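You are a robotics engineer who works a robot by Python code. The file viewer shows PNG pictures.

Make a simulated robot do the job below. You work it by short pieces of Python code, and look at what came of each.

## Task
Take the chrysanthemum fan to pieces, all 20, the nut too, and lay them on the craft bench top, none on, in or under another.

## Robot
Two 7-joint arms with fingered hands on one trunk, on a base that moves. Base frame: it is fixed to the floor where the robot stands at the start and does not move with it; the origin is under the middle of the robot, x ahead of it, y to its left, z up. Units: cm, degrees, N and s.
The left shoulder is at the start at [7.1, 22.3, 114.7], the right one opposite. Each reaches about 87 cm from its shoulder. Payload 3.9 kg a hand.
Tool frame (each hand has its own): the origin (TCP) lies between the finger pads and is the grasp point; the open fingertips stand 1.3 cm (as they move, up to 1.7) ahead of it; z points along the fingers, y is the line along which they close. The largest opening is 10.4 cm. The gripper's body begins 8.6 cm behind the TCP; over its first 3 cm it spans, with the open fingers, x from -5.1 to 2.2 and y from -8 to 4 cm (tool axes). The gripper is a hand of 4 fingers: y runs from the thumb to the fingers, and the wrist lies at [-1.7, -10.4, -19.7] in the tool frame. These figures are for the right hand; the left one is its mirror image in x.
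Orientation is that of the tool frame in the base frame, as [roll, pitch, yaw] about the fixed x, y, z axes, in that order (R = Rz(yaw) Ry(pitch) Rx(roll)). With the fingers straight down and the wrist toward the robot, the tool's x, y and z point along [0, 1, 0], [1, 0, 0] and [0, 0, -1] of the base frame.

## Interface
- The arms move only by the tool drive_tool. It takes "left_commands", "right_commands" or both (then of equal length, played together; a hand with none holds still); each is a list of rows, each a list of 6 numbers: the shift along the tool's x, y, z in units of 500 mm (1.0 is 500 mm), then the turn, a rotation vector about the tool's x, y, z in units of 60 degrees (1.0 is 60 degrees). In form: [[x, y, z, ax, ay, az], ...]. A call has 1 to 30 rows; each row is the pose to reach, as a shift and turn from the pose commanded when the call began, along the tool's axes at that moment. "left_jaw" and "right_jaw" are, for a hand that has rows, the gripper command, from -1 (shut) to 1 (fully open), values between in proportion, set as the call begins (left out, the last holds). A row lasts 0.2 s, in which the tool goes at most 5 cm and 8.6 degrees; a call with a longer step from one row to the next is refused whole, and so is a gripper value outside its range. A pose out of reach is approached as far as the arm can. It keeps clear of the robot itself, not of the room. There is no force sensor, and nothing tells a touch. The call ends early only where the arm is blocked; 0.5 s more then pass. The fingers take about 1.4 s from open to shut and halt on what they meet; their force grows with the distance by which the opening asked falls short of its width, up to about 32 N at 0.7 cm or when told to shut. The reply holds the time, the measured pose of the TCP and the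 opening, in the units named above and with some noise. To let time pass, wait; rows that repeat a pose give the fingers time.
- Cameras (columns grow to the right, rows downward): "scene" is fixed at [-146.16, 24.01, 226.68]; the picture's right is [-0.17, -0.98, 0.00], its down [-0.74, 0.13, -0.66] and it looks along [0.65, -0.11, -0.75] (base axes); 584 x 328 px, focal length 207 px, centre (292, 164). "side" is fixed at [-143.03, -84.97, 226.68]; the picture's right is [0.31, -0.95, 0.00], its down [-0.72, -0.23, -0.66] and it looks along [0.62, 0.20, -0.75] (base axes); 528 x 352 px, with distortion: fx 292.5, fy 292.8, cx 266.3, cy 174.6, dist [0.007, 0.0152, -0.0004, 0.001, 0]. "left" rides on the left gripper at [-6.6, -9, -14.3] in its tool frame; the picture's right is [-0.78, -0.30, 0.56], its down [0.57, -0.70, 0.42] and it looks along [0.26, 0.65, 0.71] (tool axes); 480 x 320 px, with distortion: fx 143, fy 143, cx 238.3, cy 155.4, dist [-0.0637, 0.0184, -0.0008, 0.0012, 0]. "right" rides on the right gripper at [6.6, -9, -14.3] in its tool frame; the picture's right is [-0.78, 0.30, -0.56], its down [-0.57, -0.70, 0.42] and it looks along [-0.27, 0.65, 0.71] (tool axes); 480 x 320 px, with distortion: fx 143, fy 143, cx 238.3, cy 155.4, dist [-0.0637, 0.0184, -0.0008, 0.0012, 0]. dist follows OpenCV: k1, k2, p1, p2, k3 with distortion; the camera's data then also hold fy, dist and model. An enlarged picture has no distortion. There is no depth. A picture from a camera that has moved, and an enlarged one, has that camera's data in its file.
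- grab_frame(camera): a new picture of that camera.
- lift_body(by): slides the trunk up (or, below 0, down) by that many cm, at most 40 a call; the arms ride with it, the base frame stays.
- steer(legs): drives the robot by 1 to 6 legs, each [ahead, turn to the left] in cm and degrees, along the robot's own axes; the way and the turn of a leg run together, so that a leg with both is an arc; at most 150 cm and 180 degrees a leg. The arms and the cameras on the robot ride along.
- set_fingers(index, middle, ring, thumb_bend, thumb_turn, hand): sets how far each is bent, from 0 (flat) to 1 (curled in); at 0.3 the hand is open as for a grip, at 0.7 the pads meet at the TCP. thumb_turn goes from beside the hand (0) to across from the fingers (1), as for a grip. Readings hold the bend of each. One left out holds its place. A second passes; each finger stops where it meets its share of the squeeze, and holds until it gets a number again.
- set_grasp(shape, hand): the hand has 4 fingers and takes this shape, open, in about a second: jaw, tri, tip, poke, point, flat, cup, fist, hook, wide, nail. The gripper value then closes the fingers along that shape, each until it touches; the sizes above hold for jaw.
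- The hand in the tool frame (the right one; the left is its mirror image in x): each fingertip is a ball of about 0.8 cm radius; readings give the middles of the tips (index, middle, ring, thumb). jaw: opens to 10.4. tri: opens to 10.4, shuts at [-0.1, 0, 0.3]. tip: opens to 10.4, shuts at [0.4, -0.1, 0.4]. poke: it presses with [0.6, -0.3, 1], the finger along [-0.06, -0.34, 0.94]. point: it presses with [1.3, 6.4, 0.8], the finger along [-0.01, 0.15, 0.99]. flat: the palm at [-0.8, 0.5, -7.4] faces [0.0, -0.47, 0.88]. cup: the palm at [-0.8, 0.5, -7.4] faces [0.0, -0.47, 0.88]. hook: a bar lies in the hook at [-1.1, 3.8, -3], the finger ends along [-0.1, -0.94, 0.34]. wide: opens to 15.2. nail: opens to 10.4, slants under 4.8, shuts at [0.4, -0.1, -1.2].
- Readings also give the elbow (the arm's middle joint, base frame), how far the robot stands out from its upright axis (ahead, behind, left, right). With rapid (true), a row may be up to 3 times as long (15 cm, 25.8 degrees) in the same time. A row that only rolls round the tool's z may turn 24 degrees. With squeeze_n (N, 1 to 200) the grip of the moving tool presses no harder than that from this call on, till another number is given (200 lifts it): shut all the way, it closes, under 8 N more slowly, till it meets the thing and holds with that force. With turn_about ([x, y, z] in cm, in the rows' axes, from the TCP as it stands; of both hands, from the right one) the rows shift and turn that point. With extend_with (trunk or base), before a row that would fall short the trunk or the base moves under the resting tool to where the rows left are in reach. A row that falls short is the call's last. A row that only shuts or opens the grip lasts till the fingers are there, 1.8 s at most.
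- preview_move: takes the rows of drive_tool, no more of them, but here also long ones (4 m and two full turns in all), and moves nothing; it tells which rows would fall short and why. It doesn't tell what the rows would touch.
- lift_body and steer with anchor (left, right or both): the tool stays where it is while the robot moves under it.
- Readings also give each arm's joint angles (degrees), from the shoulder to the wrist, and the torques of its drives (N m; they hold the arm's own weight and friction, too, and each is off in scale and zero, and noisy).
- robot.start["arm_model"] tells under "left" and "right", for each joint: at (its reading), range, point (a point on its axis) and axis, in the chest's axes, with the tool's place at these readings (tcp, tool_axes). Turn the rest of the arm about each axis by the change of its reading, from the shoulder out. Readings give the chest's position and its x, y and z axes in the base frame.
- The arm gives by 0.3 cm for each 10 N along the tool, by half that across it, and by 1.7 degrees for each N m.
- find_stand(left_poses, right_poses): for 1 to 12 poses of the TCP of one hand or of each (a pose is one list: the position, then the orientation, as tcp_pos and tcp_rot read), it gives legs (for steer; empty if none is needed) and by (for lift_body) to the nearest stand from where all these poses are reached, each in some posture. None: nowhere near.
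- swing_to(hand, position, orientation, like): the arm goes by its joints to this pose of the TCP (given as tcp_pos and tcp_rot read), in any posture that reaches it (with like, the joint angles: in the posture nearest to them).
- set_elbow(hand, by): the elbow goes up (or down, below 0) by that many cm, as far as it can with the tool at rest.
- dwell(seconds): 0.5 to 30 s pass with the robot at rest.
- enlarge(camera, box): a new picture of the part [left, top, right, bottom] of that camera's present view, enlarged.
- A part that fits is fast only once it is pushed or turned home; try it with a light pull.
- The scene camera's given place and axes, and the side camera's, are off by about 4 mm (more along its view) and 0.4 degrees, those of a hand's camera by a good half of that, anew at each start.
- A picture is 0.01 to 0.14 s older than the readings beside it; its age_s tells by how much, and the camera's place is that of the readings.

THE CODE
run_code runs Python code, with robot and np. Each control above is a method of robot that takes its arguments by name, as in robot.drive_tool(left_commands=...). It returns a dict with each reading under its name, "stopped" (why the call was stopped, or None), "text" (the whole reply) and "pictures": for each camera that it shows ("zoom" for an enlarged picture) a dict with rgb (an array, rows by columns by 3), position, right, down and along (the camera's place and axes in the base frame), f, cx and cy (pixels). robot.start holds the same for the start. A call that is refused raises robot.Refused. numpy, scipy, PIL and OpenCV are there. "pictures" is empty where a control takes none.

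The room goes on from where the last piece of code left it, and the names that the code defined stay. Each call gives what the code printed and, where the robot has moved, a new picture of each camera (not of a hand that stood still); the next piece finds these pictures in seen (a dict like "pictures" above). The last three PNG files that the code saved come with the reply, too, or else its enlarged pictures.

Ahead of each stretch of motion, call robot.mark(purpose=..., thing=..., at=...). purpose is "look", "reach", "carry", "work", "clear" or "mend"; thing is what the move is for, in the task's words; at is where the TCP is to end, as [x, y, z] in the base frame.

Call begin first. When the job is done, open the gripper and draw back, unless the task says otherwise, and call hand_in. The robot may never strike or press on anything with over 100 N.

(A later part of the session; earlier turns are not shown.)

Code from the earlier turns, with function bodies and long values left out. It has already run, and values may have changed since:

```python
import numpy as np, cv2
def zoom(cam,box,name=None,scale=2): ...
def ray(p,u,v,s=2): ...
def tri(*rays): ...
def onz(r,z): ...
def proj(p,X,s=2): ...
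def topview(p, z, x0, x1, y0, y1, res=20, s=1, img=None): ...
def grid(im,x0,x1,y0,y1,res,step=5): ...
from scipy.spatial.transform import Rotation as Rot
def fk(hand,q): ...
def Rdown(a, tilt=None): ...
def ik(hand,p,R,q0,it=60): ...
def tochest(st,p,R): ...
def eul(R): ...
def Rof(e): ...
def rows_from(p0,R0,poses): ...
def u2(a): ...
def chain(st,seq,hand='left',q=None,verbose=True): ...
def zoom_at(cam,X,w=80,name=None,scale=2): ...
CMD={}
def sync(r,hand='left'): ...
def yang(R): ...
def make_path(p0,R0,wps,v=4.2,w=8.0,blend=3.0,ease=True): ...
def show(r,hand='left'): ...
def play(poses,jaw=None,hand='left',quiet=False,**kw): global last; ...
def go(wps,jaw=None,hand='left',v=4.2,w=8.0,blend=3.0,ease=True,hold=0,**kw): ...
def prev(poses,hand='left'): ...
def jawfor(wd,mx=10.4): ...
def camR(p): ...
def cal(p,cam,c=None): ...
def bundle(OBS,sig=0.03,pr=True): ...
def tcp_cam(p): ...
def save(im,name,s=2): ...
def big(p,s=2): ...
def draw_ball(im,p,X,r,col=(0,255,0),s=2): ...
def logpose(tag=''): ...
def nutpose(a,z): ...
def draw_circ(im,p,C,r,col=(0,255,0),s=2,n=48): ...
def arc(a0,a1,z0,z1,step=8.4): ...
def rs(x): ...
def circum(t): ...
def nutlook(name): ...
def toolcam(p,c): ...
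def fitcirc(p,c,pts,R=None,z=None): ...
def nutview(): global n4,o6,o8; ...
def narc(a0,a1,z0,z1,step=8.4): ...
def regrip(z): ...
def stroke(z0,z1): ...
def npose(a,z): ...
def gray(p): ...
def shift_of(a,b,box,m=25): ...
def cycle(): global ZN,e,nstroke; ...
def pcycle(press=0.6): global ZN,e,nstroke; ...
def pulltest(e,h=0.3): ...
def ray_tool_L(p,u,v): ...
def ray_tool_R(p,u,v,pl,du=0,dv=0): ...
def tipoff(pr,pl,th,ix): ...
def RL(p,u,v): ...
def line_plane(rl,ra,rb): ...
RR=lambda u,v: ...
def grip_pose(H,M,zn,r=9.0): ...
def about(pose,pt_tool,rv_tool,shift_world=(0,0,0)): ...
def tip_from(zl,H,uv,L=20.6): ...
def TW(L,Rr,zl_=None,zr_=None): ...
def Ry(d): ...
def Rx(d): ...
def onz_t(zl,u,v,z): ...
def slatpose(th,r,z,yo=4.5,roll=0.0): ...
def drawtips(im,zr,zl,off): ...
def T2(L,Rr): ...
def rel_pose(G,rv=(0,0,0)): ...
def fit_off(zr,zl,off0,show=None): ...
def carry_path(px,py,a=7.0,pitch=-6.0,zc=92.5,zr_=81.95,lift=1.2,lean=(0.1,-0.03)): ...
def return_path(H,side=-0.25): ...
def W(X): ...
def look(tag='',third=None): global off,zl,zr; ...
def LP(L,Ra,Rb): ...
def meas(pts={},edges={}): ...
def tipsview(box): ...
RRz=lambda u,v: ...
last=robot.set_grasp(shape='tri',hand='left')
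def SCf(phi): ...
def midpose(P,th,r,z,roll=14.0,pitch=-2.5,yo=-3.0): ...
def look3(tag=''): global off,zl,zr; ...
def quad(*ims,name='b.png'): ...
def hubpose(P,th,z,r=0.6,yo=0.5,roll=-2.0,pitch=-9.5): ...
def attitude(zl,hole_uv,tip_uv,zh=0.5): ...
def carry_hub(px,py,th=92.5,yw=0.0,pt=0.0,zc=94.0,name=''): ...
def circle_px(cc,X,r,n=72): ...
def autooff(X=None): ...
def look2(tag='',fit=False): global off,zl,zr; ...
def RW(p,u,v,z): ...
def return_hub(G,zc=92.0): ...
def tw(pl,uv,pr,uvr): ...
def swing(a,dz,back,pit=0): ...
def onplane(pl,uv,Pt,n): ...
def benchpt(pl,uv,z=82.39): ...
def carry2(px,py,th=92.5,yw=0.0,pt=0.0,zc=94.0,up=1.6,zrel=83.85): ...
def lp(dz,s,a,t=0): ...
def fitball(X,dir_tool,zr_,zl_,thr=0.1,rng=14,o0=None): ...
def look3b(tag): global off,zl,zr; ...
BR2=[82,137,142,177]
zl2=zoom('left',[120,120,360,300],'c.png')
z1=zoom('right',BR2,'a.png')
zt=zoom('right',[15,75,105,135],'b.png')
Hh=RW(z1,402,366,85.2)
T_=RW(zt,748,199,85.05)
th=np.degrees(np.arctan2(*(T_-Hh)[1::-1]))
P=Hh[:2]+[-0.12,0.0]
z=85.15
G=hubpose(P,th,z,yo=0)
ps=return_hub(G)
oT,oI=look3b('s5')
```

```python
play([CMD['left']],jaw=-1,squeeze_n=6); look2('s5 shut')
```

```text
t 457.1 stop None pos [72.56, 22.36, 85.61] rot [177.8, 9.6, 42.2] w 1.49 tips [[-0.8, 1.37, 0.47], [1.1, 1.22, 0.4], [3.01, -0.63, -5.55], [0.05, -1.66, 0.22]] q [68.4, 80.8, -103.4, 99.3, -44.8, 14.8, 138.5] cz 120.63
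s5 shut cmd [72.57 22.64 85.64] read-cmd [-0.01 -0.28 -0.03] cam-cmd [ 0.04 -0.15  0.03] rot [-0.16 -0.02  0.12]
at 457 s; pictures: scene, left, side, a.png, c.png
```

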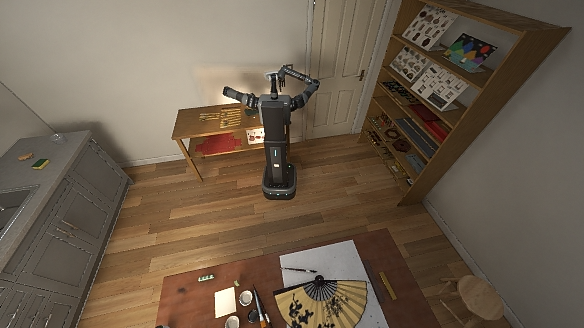

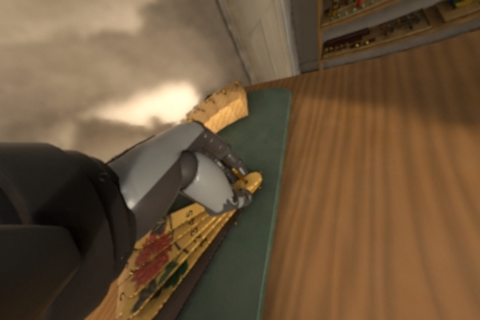

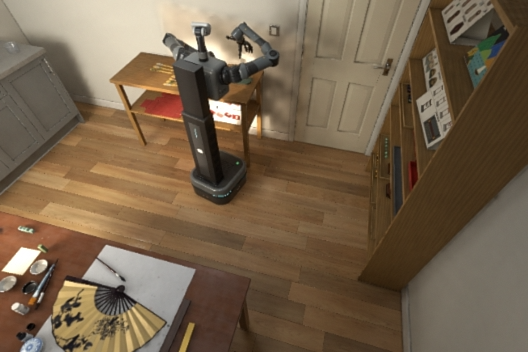

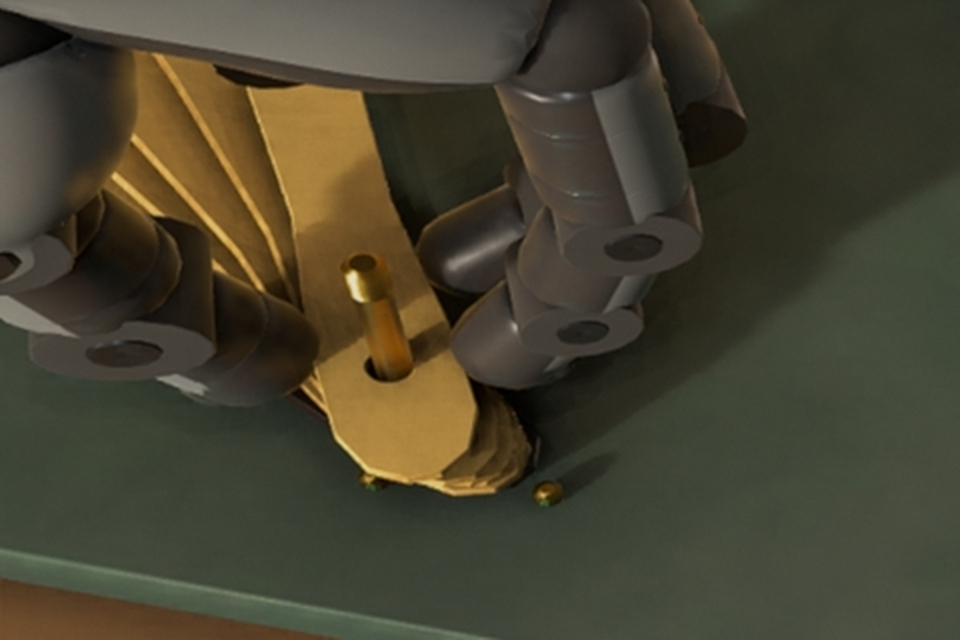

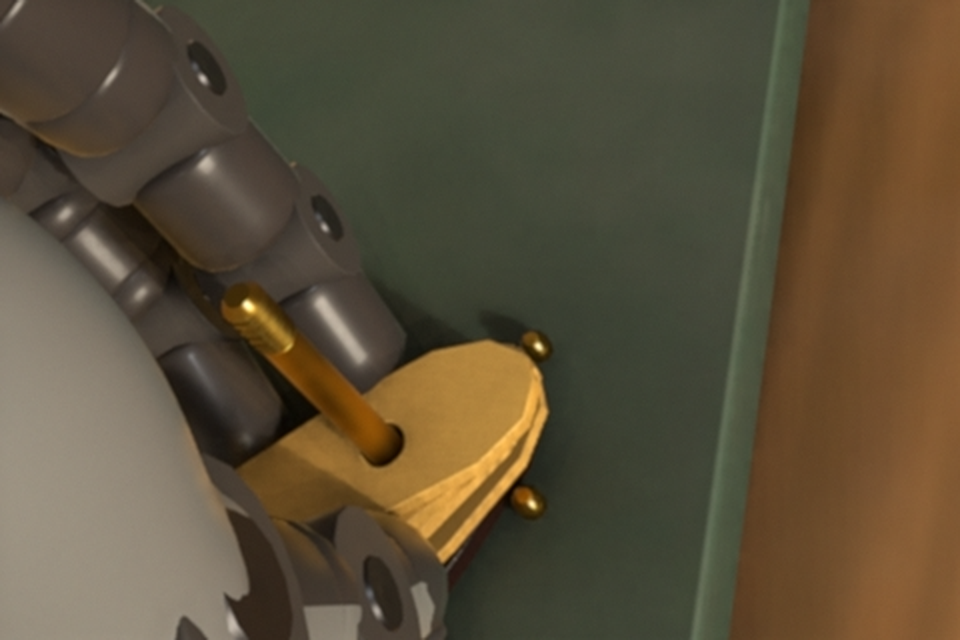

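```python
g0=CMD['left']; e=np.r_[u2(th),0]; ey=np.r_[u2(th-90),0]
ps=[lp(0.2,-0.07,2.5,0.07),lp(0.7,-0.09,5.0,0.11),lp(1.5,-0.03,7.0,0.13),lp(2.35,0.03,7.8,0.13)]
robot.mark(purpose='work',thing='slat 5 off the post',at=(g0[0]+[0,0,3.6]).round(1).tolist())
play(ps); look2('s5 up')
```

```text
t 458.4 stop None pos [72.43, 22.29, 88.02] rot [177.8, 1.6, 42.4] w 1.23 tips [[-0.8, 1.16, 0.39], [1.1, 1.22, 0.4], [3.0, -0.41, -6.17], [0.05, -1.71, 0.24]] q [90.0, 80.5, -123.1, 104.0, -60.5, 9.0, 157.5] cz 120.63
s5 up cmd [72.62 22.52 88.08] read-cmd [-0.19 -0.23 -0.06] cam-cmd [-0.07 -0.19 -0.01] rot [-0.14 -0.2  -0.06]
at 458 s; pictures: scene, left, side, a.png, c.png
```

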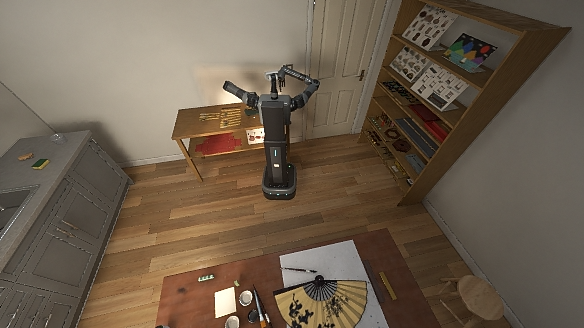

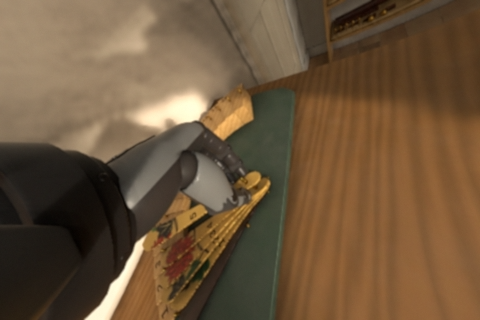

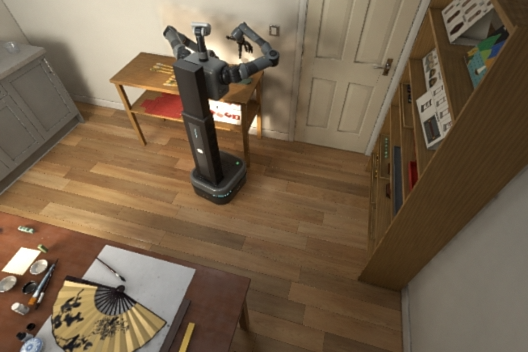

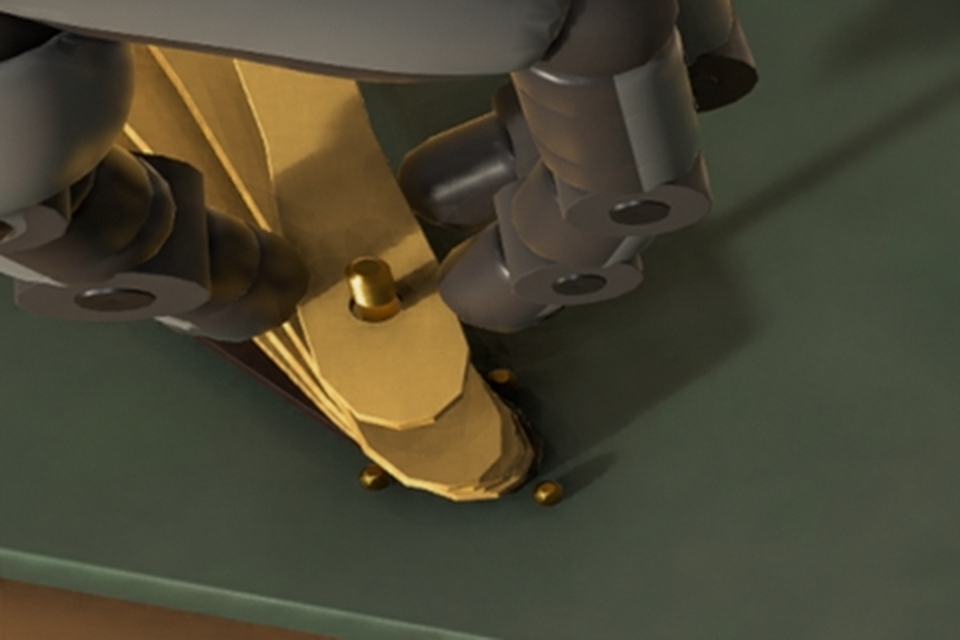

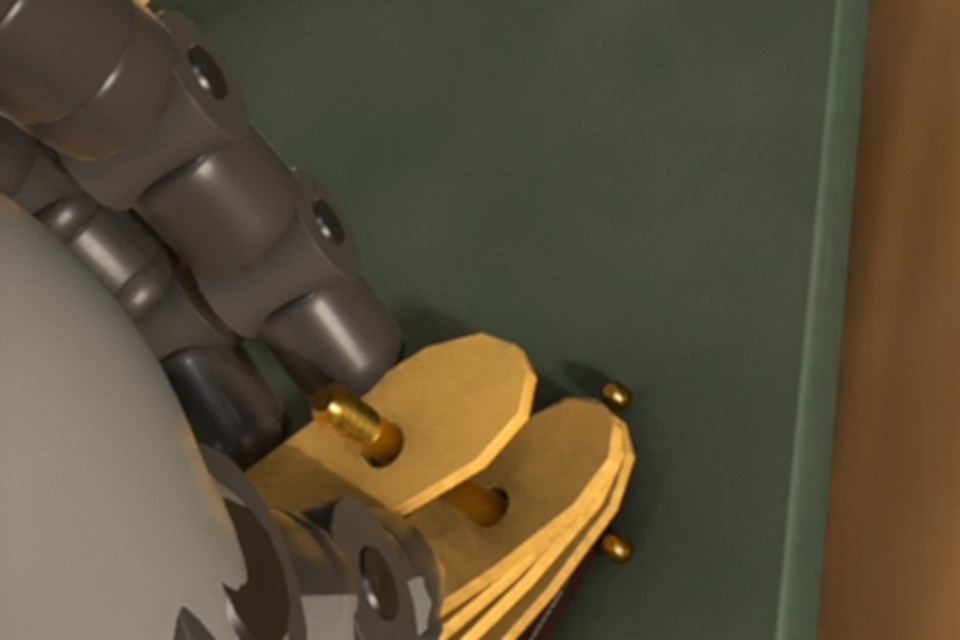

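```python
play([lp(2.55,0.02,7.8,0.15),lp(2.8,0.01,7.8,0.16),lp(3.1,0.01,7.8,0.16),lp(3.5,0.01,7.8,0.16)]); look2('s5 thr'); zl2=zoom('left',[130,150,310,270],'c.png')
print([j['range'] for j in robot.start['arm_model']['left']['joints']] if 'joints' in robot.start['arm_model']['left'] else robot.start['arm_model']['left'])
```

```text
t 459.5 stop None pos [72.67, 22.22, 89.22] rot [178.0, 1.7, 42.5] w 1.23 tips [[-0.8, 1.16, 0.39], [1.1, 1.22, 0.4], [3.0, -0.41, -6.17], [0.05, -1.71, 0.24]] q [92.5, 81.3, -124.1, 104.8, -61.0, 10.1, 158.7] cz 120.63
s5 thr cmd [72.63 22.48 89.23] read-cmd [ 0.04 -0.26 -0.01] cam-cmd [-0.11 -0.18 -0.  ] rot [-0.05 -0.08  0.04]
{'at': [3.37, 72.06, 38.07, 123.41, 78.54, -100.75, 22.53], 'range': [[-66.0, 170.0], [-23.0, 147.0], [-147.0, 147.0], [2.0, 144.0], [-164.0, 164.0], [-115.0, 115.0], [-172.0, 172.0]], 'point': [[6.98, 15.34, 0.01], [7.1, 22.29, 0.01], [7.4, 30.54, -2.65], [10.33, 50.32, -6.98], [18.34, 48.87, 0.87], [34.42, 45.83, 18.4], [37.73, 45.83, 14.0]], 'axis': [[0.0, -0.9553, -0.2956], [0.9983, -0.0174, 0.0563], [-0.0339, -0.9511, 0.3069], [0.6535, -0.2534, -0.7132], [-0.6125, 0.3765, -0.6951], [-0.3059, -0.9237, -0.2307], [-0.6019, -0.0001, 0.7986]], 'slides': [False, False, False, False, False, False, False], 'tcp': [44.86, 44.15, -1.26], 'tool_axes': [[0.0, 1.0, 0.0001], [1.0, 0.0, 0.0001], [0.0001, 0.0001, -1.0]]}
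at 459 s; pictures: scene, left, side, a.png, c.png
```

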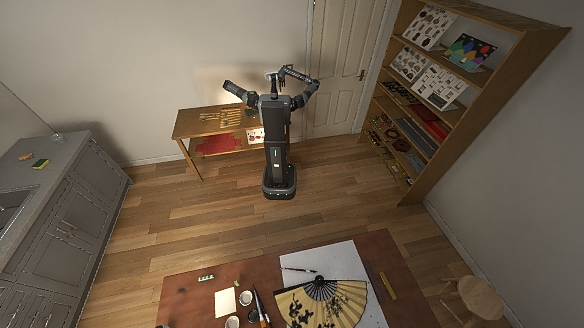

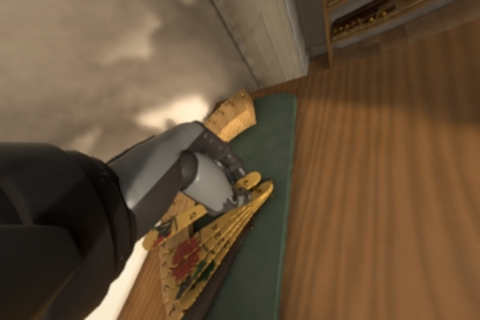

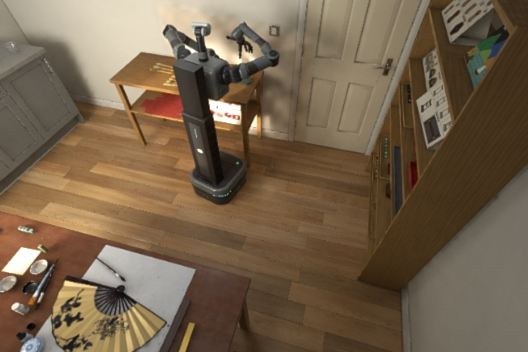

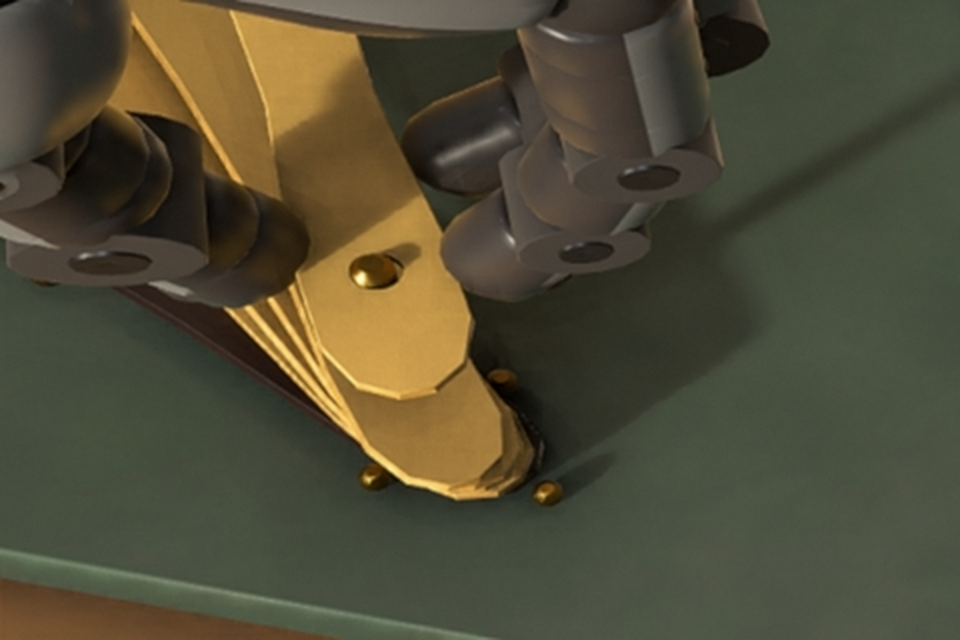

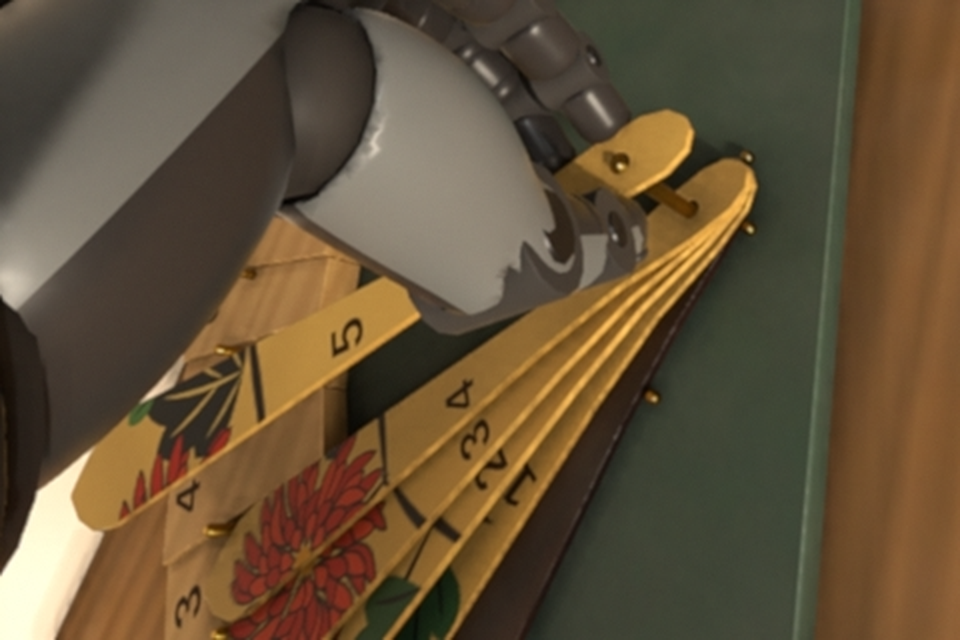

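```python
Hh,yw,pt=attitude(zl2,(619,161),(78,518))
ps=carry2(62.6,77.7,th=93,yw=yw,pt=pt,up=1.8)
robot.mark(purpose='carry',thing='slat 5',at=ps[-1][0].round(1).tolist())
play(ps); zl2=zoom('left',[120,120,360,300],'c.png')
```

```text
hole [-0.78 -0.27  0.5 ] tip [19.78 -1.01 -0.51] yaw -2.1 tip down -2.8
21 tip max x 87.4 tip z [89.6 92.9 92.8 91.5 90.2 88.8 84. ] [array([0. , 0. , 0.5]), array([-0. ,  0. ,  1.5]), array([-0.1,  0.4,  2.4]), array([-0.5,  2.7,  3.8])]
t 464.0 stop None pos [62.72, 77.47, 83.57] rot [179.9, 4.5, 90.6] w 1.24 tips [[-0.87, 1.13, 0.38], [1.13, 1.13, 0.42], [3.0, -0.41, -6.17], [0.05, -1.71, 0.24]] q [55.8, 106.4, -132.1, 76.6, 48.0, 32.8, 66.1] cz 120.51
at 464 s; pictures: scene, left, side, c.png
```

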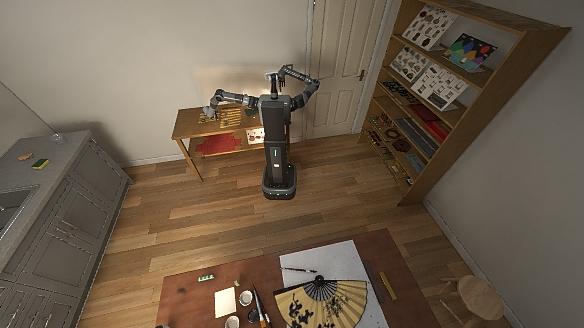

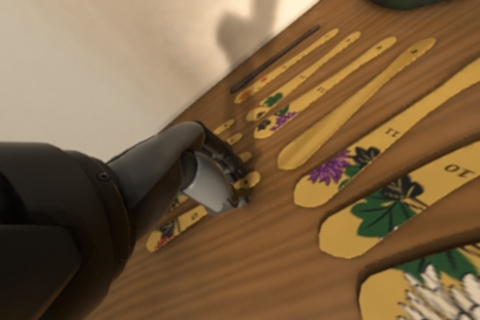

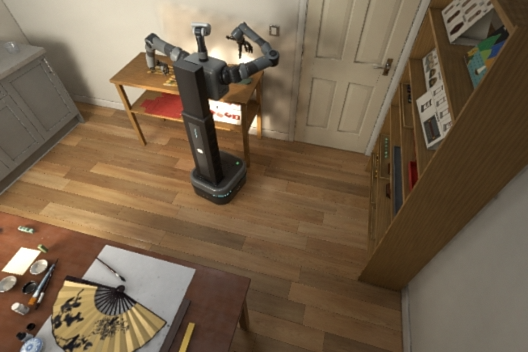

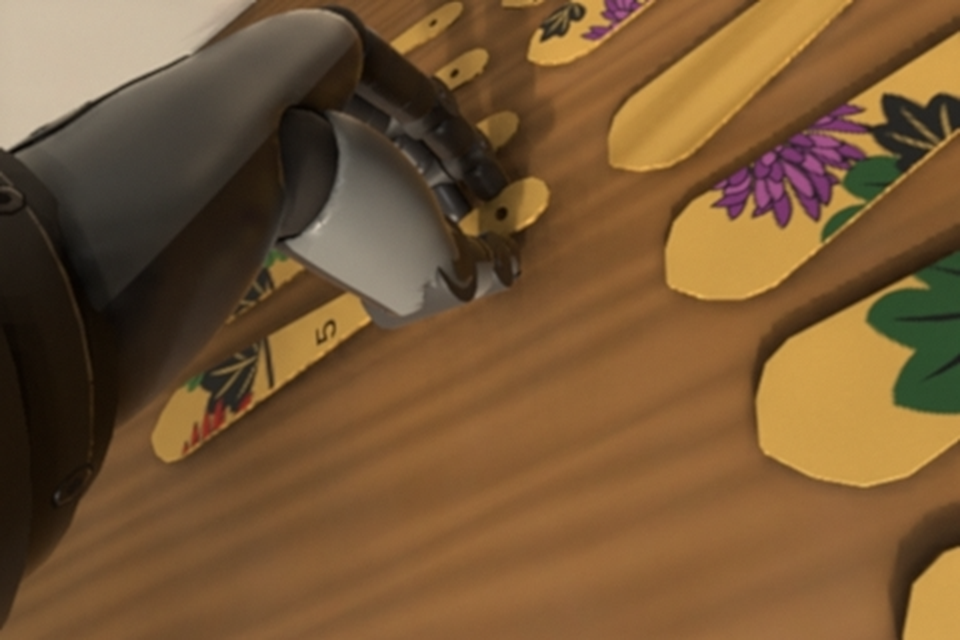

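```python
robot.mark(purpose='clear',thing='slat 5',at=(CMD['left'][0]+[0,0,2.4]).round(1).tolist())
play([CMD['left']],jaw=jawfor(3.6)); zl2=zoom('left',[120,120,360,300],'c.png')
z1=zoom('right',BR2,'a.png'); zt=zoom('right',[0,75,90,135],'b.png')
print(last['left_elbow'])
```

```text
t 465.4 stop None pos [62.72, 77.48, 83.55] rot [179.9, 4.4, 90.6] w 3.59 tips [[-0.84, 2.47, 0.42], [1.15, 2.64, 0.36], [2.96, -0.66, -5.45], [-0.03, -2.69, 0.31]] q [55.8, 106.3, -132.1, 76.5, 48.0, 32.8, 66.0] cz 120.51
[36.31, 60.44, 126.91]
at 465 s; pictures: scene, left, side, c.png, a.png, b.png
```

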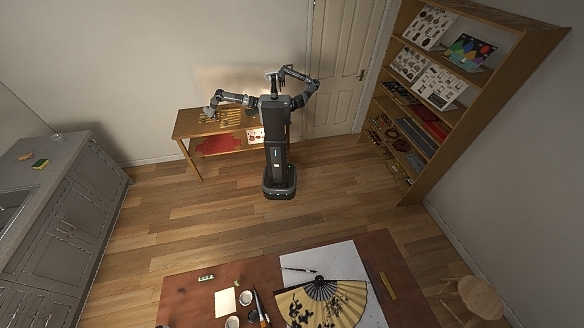

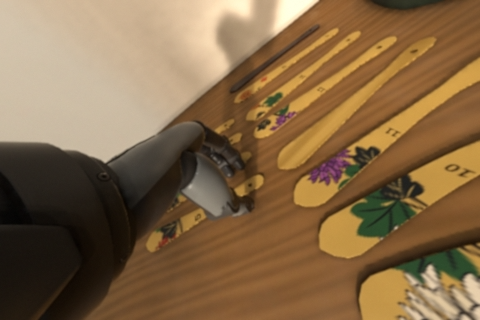

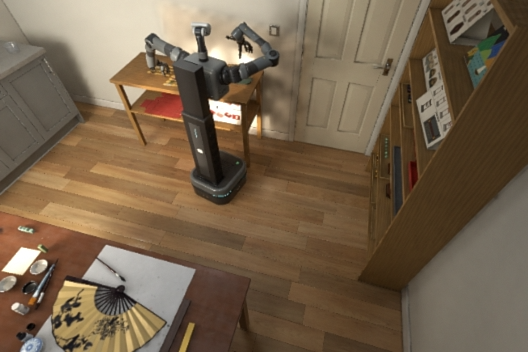

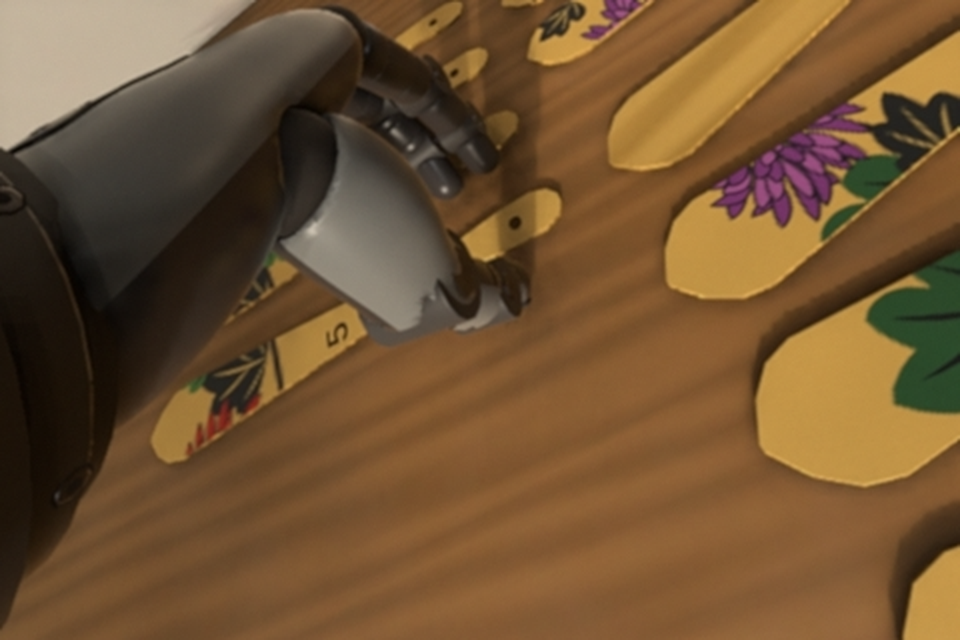

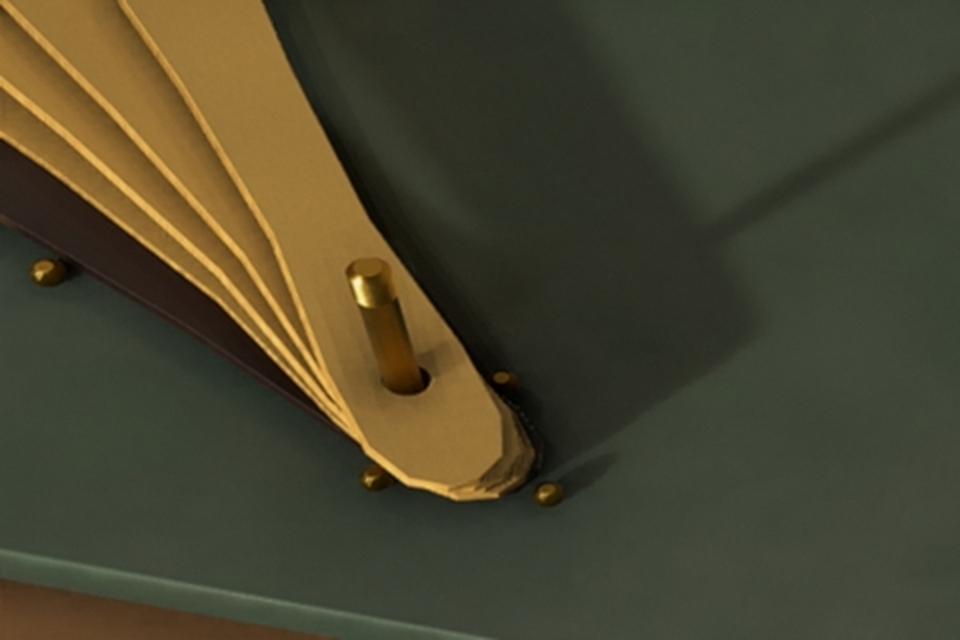

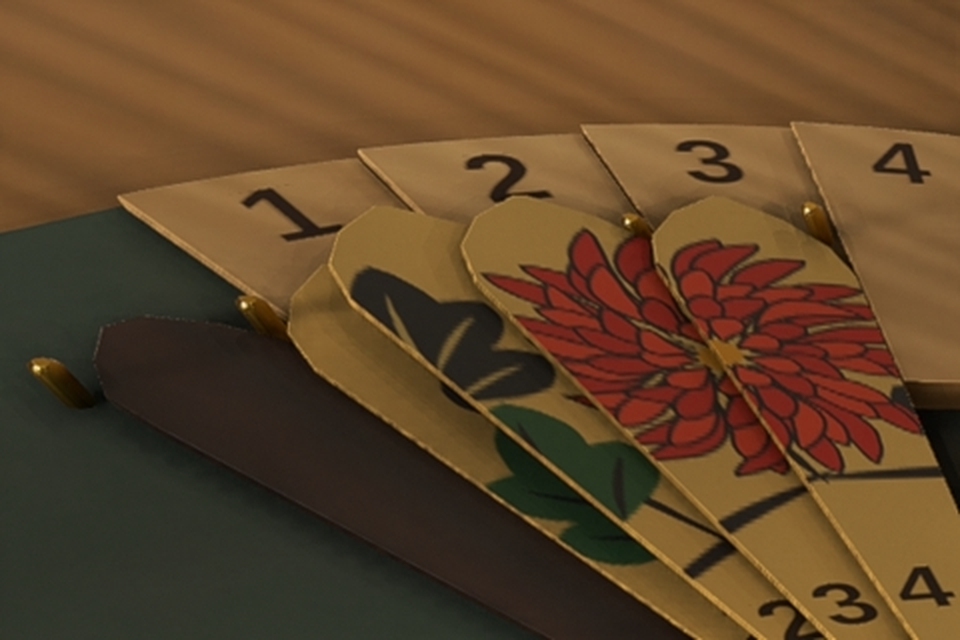

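```python
print(benchpt(zl2,(515,223)),benchpt(zl2,(156,454)))
Hh=RW(z1,406,380,84.97)
for nm,uv,zz in [('t4',(718,197),84.8),('t3',(518,197),84.8),('t2',(376,207),84.9),('t1',(330,262),84.3),('guard',(103,327),83.7)]:
    T_=RW(zt,*uv,zz); print(nm,T_,np.linalg.norm((T_-Hh)[:2]).round(1),np.degrees(np.arctan2(*(T_-Hh)[1::-1])).round(1))
cp=np.array(last['chest_position']); cA=np.array(last['chest_axes']).T
print(cp,cA)
def ikw(G,q0):
    q,err,pts=ik('left',cA.T@(G[0]-cp),cA.T@G[1],q0); return q.round(0),round(err,2),(cp+cA@pts[3]).round(0)
print(ikw(CMD['left'],last['left_joint_angles'] if 'left_joint_angles' in last else last['left_joint angles']))
for t_ in (51,60,68,77):
    for pit,dz in ((-9.5,0),(-1.5,3.5)):
        G=hubpose(Hh,t_,84.7+dz,pitch=pit)
        print(t_,pit,ikw(G,[15,65,-35,115,60,-45,-10]),ikw(G,[75,80,-110,100,-50,15,140]))
```

```text
[62.2 76.8 82.4] [61.  97.  82.4]
t4 [85.43 38.28 84.8 ] 21.0 50.4
t3 [83.1  40.32 84.8 ] 21.3 58.8
t2 [81.32 41.38 84.9 ] 21.4 64.3
t1 [79.95 41.33 84.3 ] 20.8 67.7
guard [76.9  42.67 83.7 ] 21.1 76.7
Traceback (most recent call last):
  File "code256", line 6, in <module>
    cp=np.array(last['chest_position']); cA=np.array(last['chest_axes']).T
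                ~~~~^^^^^^^^^^^^^^^^^^
KeyError: 'chest_position'
at 465 s; pictures: none, as the robot has not moved
```

```python
print([k for k in last.keys()])
cp=np.array(last['chest position']); cA=np.array(last['chest axes']).T
def ikw(G,q0):
    q,err,pts=ik('left',cA.T@(G[0]-cp),cA.T@G[1],q0); return q.round(0).tolist(),round(float(err),2),(cp+cA@pts[3]).round(0).tolist()
print(ikw(CMD['left'],last['left_joint angles']))
for t_ in (51,60,68,77):
    for pit,dz in ((-9.5,0),(-1.5,3.5)):
        G=hubpose(Hh,t_,84.7+dz,pitch=pit)
        print(t_,pit,ikw(G,[15,65,-35,115,60,-45,-10]),ikw(G,[75,80,-110,100,-50,15,140]))
```

```text
['stopped', 'text', 'clock', 'left_tcp_pos', 'left_tcp_rot', 'left_gripper_width', 'left_shape', 'left_bend', 'left_fingertips', 'left_joint angles', 'left_joint torques', 'left_elbow', 'right_tcp_pos', 'right_tcp_rot', 'right_gripper_width', 'right_shape', 'right_bend', 'right_fingertips', 'right_joint angles', 'right_joint torques', 'right_elbow', "left joints allow a turn about the tool's z of", 'trunk travel left (down, up)', 'robot x, y, heading', 'stands out', 'chest position', 'chest axes', 'pictures']
([50.0, 107.0, -126.0, 77.0, 46.0, 32.0, 67.0], 0.0, [36.0, 61.0, 127.0])
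51 -9.5 ([11.0, 60.0, -30.0, 118.0, 53.0, -49.0, 19.0], 0.0, [40.0, 56.0, 106.0]) ([82.0, 80.0, -120.0, 102.0, -48.0, 5.0, 153.0], 0.01, [50.0, 53.0, 126.0])
51 -1.5 ([12.0, 61.0, -30.0, 124.0, 44.0, -56.0, 24.0], 0.0, [40.0, 56.0, 106.0]) ([105.0, 77.0, -145.0, 116.0, -7.0, -11.0, 115.0], 0.01, [50.0, 51.0, 132.0])
60 -9.5 ([7.0, 57.0, -29.0, 120.0, 42.0, -52.0, 31.0], 0.0, [38.0, 55.0, 104.0]) ([98.0, 74.0, -142.0, 106.0, -44.0, -7.0, 164.0], 0.02, [51.0, 50.0, 130.0])
60 -1.5 ([10.0, 58.0, -29.0, 125.0, 35.0, -61.0, 35.0], 0.01, [39.0, 55.0, 105.0]) ([105.0, 77.0, -144.0, 121.0, 3.0, -21.0, 113.0], 0.01, [50.0, 51.0, 132.0])
68 -9.5 ([5.0, 53.0, -28.0, 121.0, 32.0, -56.0, 40.0], 0.0, [37.0, 54.0, 102.0]) ([99.0, 74.0, -144.0, 113.0, -18.0, -18.0, 144.0], 0.01, [51.0, 50.0, 130.0])
68 -1.5 ([9.0, 54.0, -29.0, 126.0, 27.0, -66.0, 43.0], 0.0, [39.0, 54.0, 103.0]) ([104.0, 77.0, -143.0, 124.0, 9.0, -29.0, 114.0], 0.02, [50.0, 51.0, 132.0])
77 -9.5 ([3.0, 48.0, -27.0, 122.0, 22.0, -62.0, 49.0], 0.01, [36.0, 53.0, 100.0]) ([93.0, 76.0, -137.0, 119.0, -1.0, -29.0, 131.0], 0.02, [51.0, 52.0, 128.0])
77 -1.5 ([9.0, 50.0, -30.0, 126.0, 19.0, -72.0, 50.0], 0.02, [39.0, 53.0, 101.0]) ([99.0, 77.0, -136.0, 127.0, 15.0, -39.0, 114.0], 0.02, [50.0, 51.0, 130.0])
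at 465 s; pictures: none, as the robot has not moved
```

```python
for x,y,t_ in [(58,77.7,94),(53.5,77.7,95),(49,77.7,96),(45,77.7,97),(62,2,88),(57.5,2,88),(53,2,88),(48.5,2,88),(60,8,80),(55,8,80),(50,8,80),(55,26,90),(50,26,90),(50,26,80)]:
    G=(np.array([x,y,83.85]),Rdown(t_-93)@Ry(-3.5))
    print(x,y,t_,ikw(G,[-45,70,15,110,40,-35,25] if y>50 else [10,55,-30,120,30,-60,40]))
z2=zoom('right',[0,120,300,320],'a.png')
```

```text
58 77.7 94 ([-51.0, 70.0, 31.0, 85.0, 106.0, -39.0, -31.0], 0.0, [21.0, 62.0, 117.0])
53.5 77.7 95 ([-58.0, 64.0, 37.0, 90.0, 105.0, -39.0, -32.0], 0.01, [17.0, 61.0, 117.0])
49 77.7 96 ([-61.0, 55.0, 42.0, 95.0, 101.0, -43.0, -34.0], 0.01, [13.0, 59.0, 116.0])
45 77.7 97 ([-63.0, 48.0, 45.0, 98.0, 99.0, -46.0, -36.0], 0.02, [10.0, 57.0, 114.0])
62 2 88 ([20.0, 20.0, -59.0, 113.0, -8.0, -90.0, 74.0], 0.0, [41.0, 37.0, 95.0])
57.5 2 88 ([15.0, 19.0, -63.0, 117.0, -13.0, -93.0, 75.0], 0.0, [38.0, 38.0, 94.0])
53 2 88 ([11.0, 18.0, -68.0, 120.0, -20.0, -96.0, 76.0], 0.0, [36.0, 38.0, 93.0])
48.5 2 88 ([6.0, 17.0, -73.0, 123.0, -26.0, -99.0, 78.0], 0.0, [33.0, 38.0, 92.0])
60 8 80 ([11.0, 31.0, -56.0, 125.0, -5.0, -84.0, 65.0], 0.01, [38.0, 44.0, 95.0])
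55 8 80 ([6.0, 31.0, -61.0, 130.0, -13.0, -86.0, 67.0], 0.0, [35.0, 45.0, 95.0])
50 8 80 ([0.0, 31.0, -67.0, 133.0, -22.0, -88.0, 69.0], 0.01, [32.0, 45.0, 94.0])
55 26 90 ([-27.0, 50.0, -33.0, 142.0, -10.0, -69.0, 63.0], 2.34, [22.0, 56.0, 102.0])
50 26 90 ([-37.0, 53.0, -36.0, 142.0, -20.0, -66.0, 68.0], 6.48, [18.0, 57.0, 106.0])
50 26 80 ([-36.0, 67.0, -34.0, 142.0, -14.0, -57.0, 70.0], 7.81, [22.0, 60.0, 110.0])
at 465 s; pictures: a.png
```

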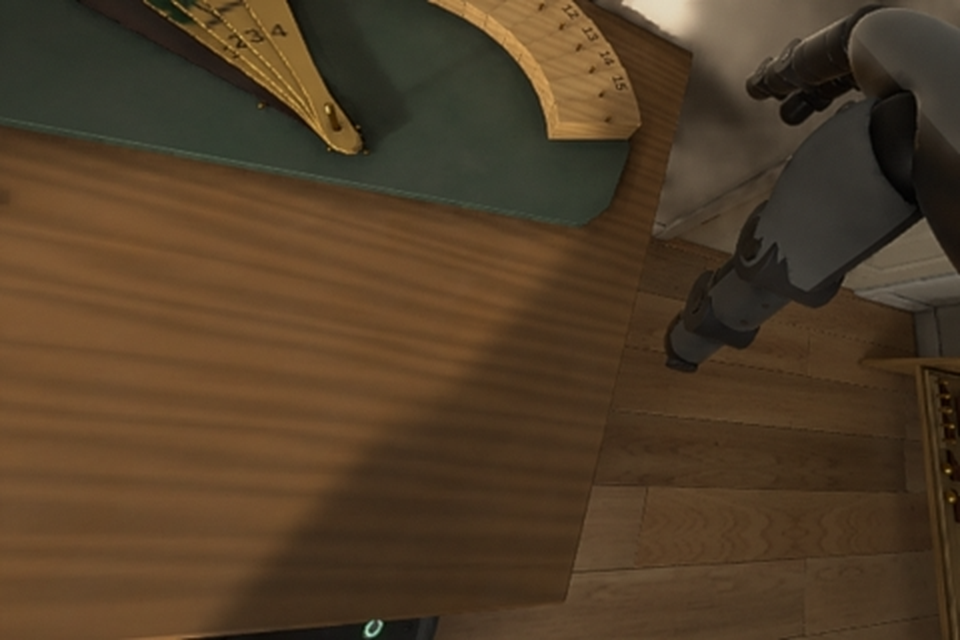

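```python
th=50.4; P=Hh[:2]+[-0.12,0.04]; z=84.93
G=hubpose(P,th,z,yo=0)
robot.mark(purpose='reach',thing='slat 4',at=G[0].round(1).tolist())
p0,R0=CMD['left']
ps=make_path(p0,R0,[(p0+[0,0,2.6],R0,1.8),(p0+[1.5,-7,11.5],R0,4.6)],blend=2.0); t=prev(ps); assert 'every row' in t,t
play(ps)
pa=G[0]+[0.3,0.3,10.5]
last=robot.swing_to(hand='left',position=pa.tolist(),orientation=Rot.from_matrix(G[1]).as_euler('xyz',degrees=True).tolist(),like=[15,65,-32,122,58,-52,15])
show(last,'left'); CMD['left']=(pa,G[1]); logpose('swing'); print(last['left_elbow'])
```

```text
t 466.9 stop None pos [64.36, 70.52, 94.97] rot [-179.9, 4.3, 90.6] w 3.6 tips [[-0.84, 2.47, 0.42], [1.15, 2.64, 0.36], [2.95, -0.75, -5.34], [-0.03, -2.69, 0.31]] q [46.9, 127.5, -104.7, 95.4, 8.6, 24.6, 99.2] cz 120.56
t 469.7 stop None pos [72.66, 22.87, 95.95] rot [178.0, 9.5, 50.2] w 3.61 tips [[-0.84, 2.47, 0.42], [1.15, 2.64, 0.36], [2.95, -0.75, -5.34], [-0.03, -2.69, 0.31]] q [16.5, 70.7, -22.1, 125.6, 67.6, -56.2, 22.2] cz 120.51
swing cmd [72.68 22.95 95.92] read-cmd [-0.02 -0.08  0.03] cam-cmd [ 0.07 -0.03  0.11] rot [-0.12 -0.03 -0.14]
[41.21, 57.6, 111.58]
at 470 s; pictures: scene, left, side
```

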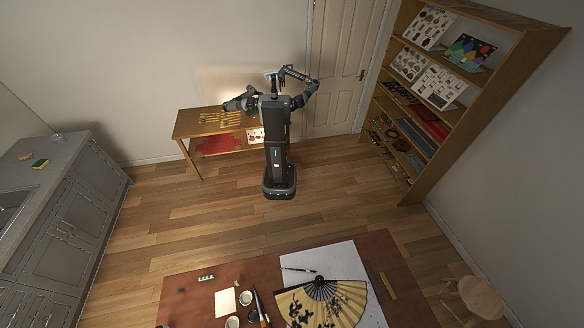

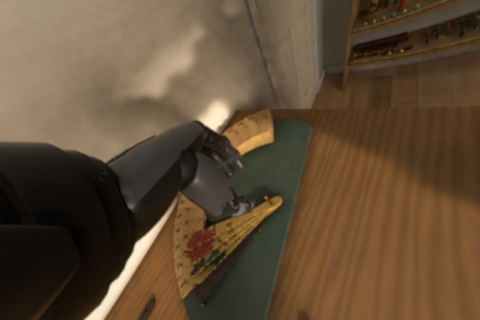

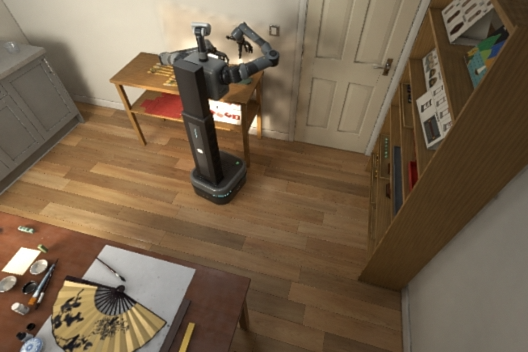

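```python
ps=make_path(*CMD['left'],[(G[0]+[0.05,0.05,4.0],G[1],3.0),(G[0]+[0.03,0.03,1.2],G[1],1.6),(G[0],G[1],0.45)],blend=0); t=prev(ps); assert 'every row' in t,t
BR2=[84,139,144,179]
play(ps); oT,oI=look3b('s4')
```

```text
t 471.5 stop None pos [72.37, 22.76, 85.36] rot [178.0, 9.7, 50.2] w 3.61 tips [[-0.84, 2.47, 0.42], [1.15, 2.64, 0.36], [2.95, -0.75, -5.34], [-0.03, -2.69, 0.31]] q [12.0, 62.7, -31.4, 118.0, 55.8, -47.5, 18.8] cz 120.51
s4 cmd [72.38 22.65 85.42] read-cmd [-0.01  0.11 -0.06] cam-cmd [0.05 0.06 0.12] rot [-0.07 -0.05 -0.06]
(np.float64(21.970675903056602), array([-15.,   5.])) (np.float64(28.0), array([-10.,   4.]))
at 472 s; pictures: scene, left, side, c.png, a.png
```

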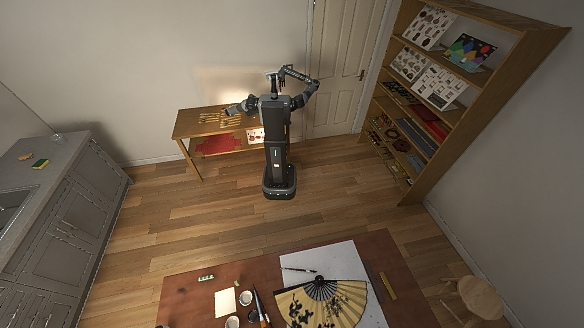

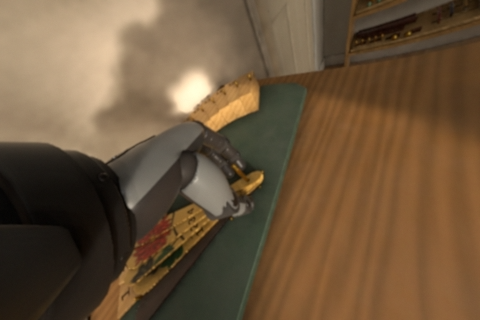

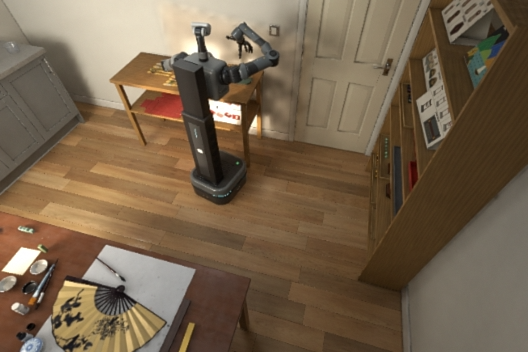

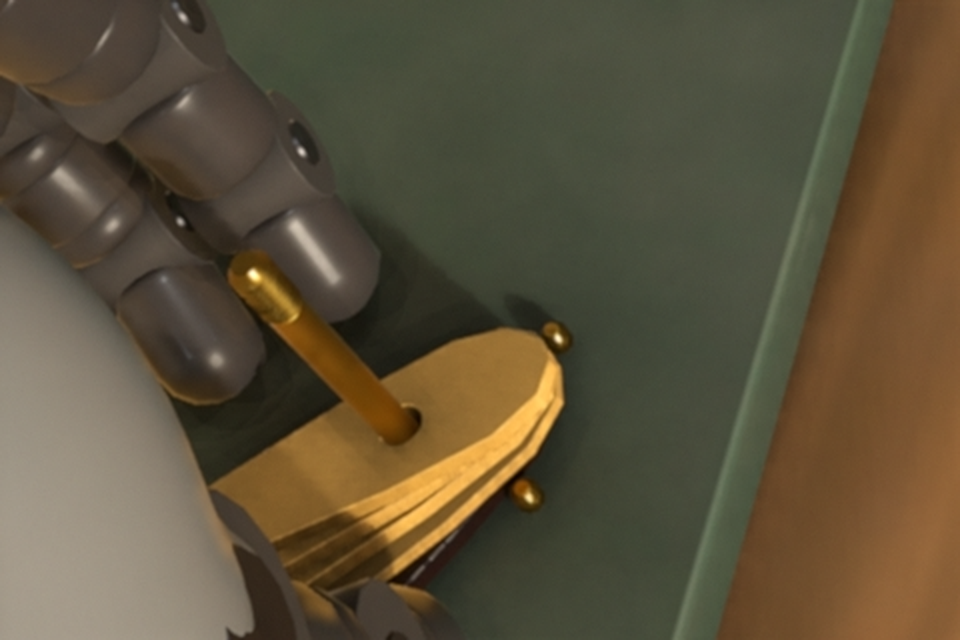

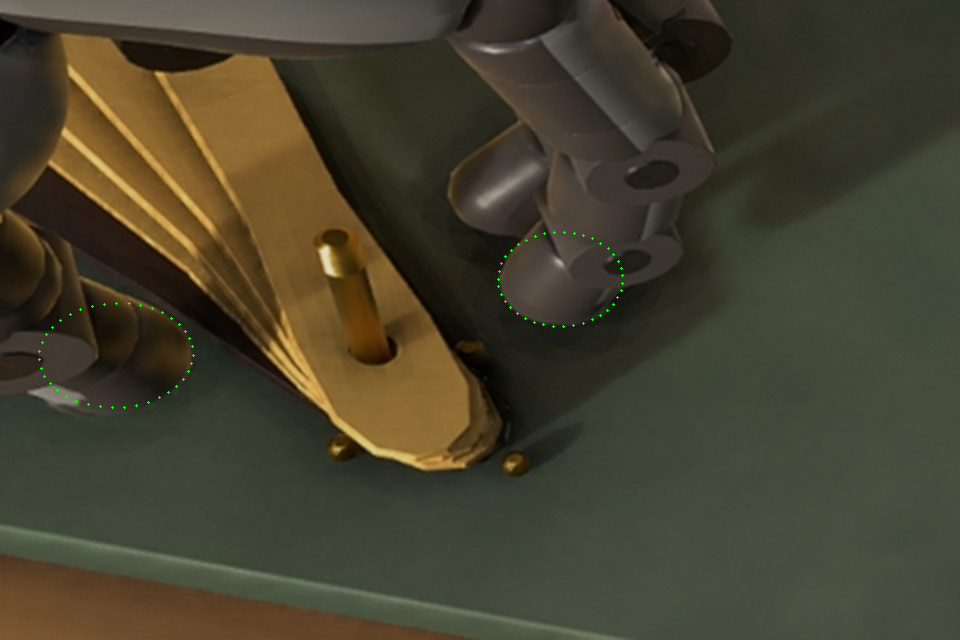

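```python
for o in (oI,oT):
    off=o; m=meas({'hole':((400,425),(372,349)),'top':((245,263),(335,237))})
```

```text
hole [-0.95 -0.03  0.76] [0.05, 0.05] [71.7  21.84 84.83]
top [-1.56  0.13 -3.23] [0.06, 0.06] [71.76 21.87 88.87]
hole [-0.9   0.03  0.85] [0.05, 0.05] [71.77 21.82 84.74]
top [-1.52  0.19 -3.17] [0.07, 0.07] [71.82 21.85 88.81]
at 472 s; pictures: none, as the robot has not moved
```

```python
p0,R0=CMD['left']; play([(p0+R0@np.array([-0.33,0.0,0.27]),R0)]); oT,oI=look3b('s4')
```

```text
t 472.1 stop None pos [72.08, 22.44, 85.18] rot [178.0, 9.4, 50.1] w 3.61 tips [[-0.84, 2.47, 0.42], [1.15, 2.64, 0.36], [2.95, -0.75, -5.34], [-0.03, -2.69, 0.31]] q [11.7, 62.4, -31.7, 118.4, 54.7, -47.5, 19.3] cz 120.51
s4 cmd [72.15 22.36 85.21] read-cmd [-0.07  0.08 -0.03] cam-cmd [0.08 0.19 0.1 ] rot [-0.06 -0.05 -0.12]
(np.float64(20.023128726659895), array([-9., 11.])) (np.float64(28.0), array([-4., 10.]))
at 472 s; pictures: scene, left, side, c.png, a.png
```

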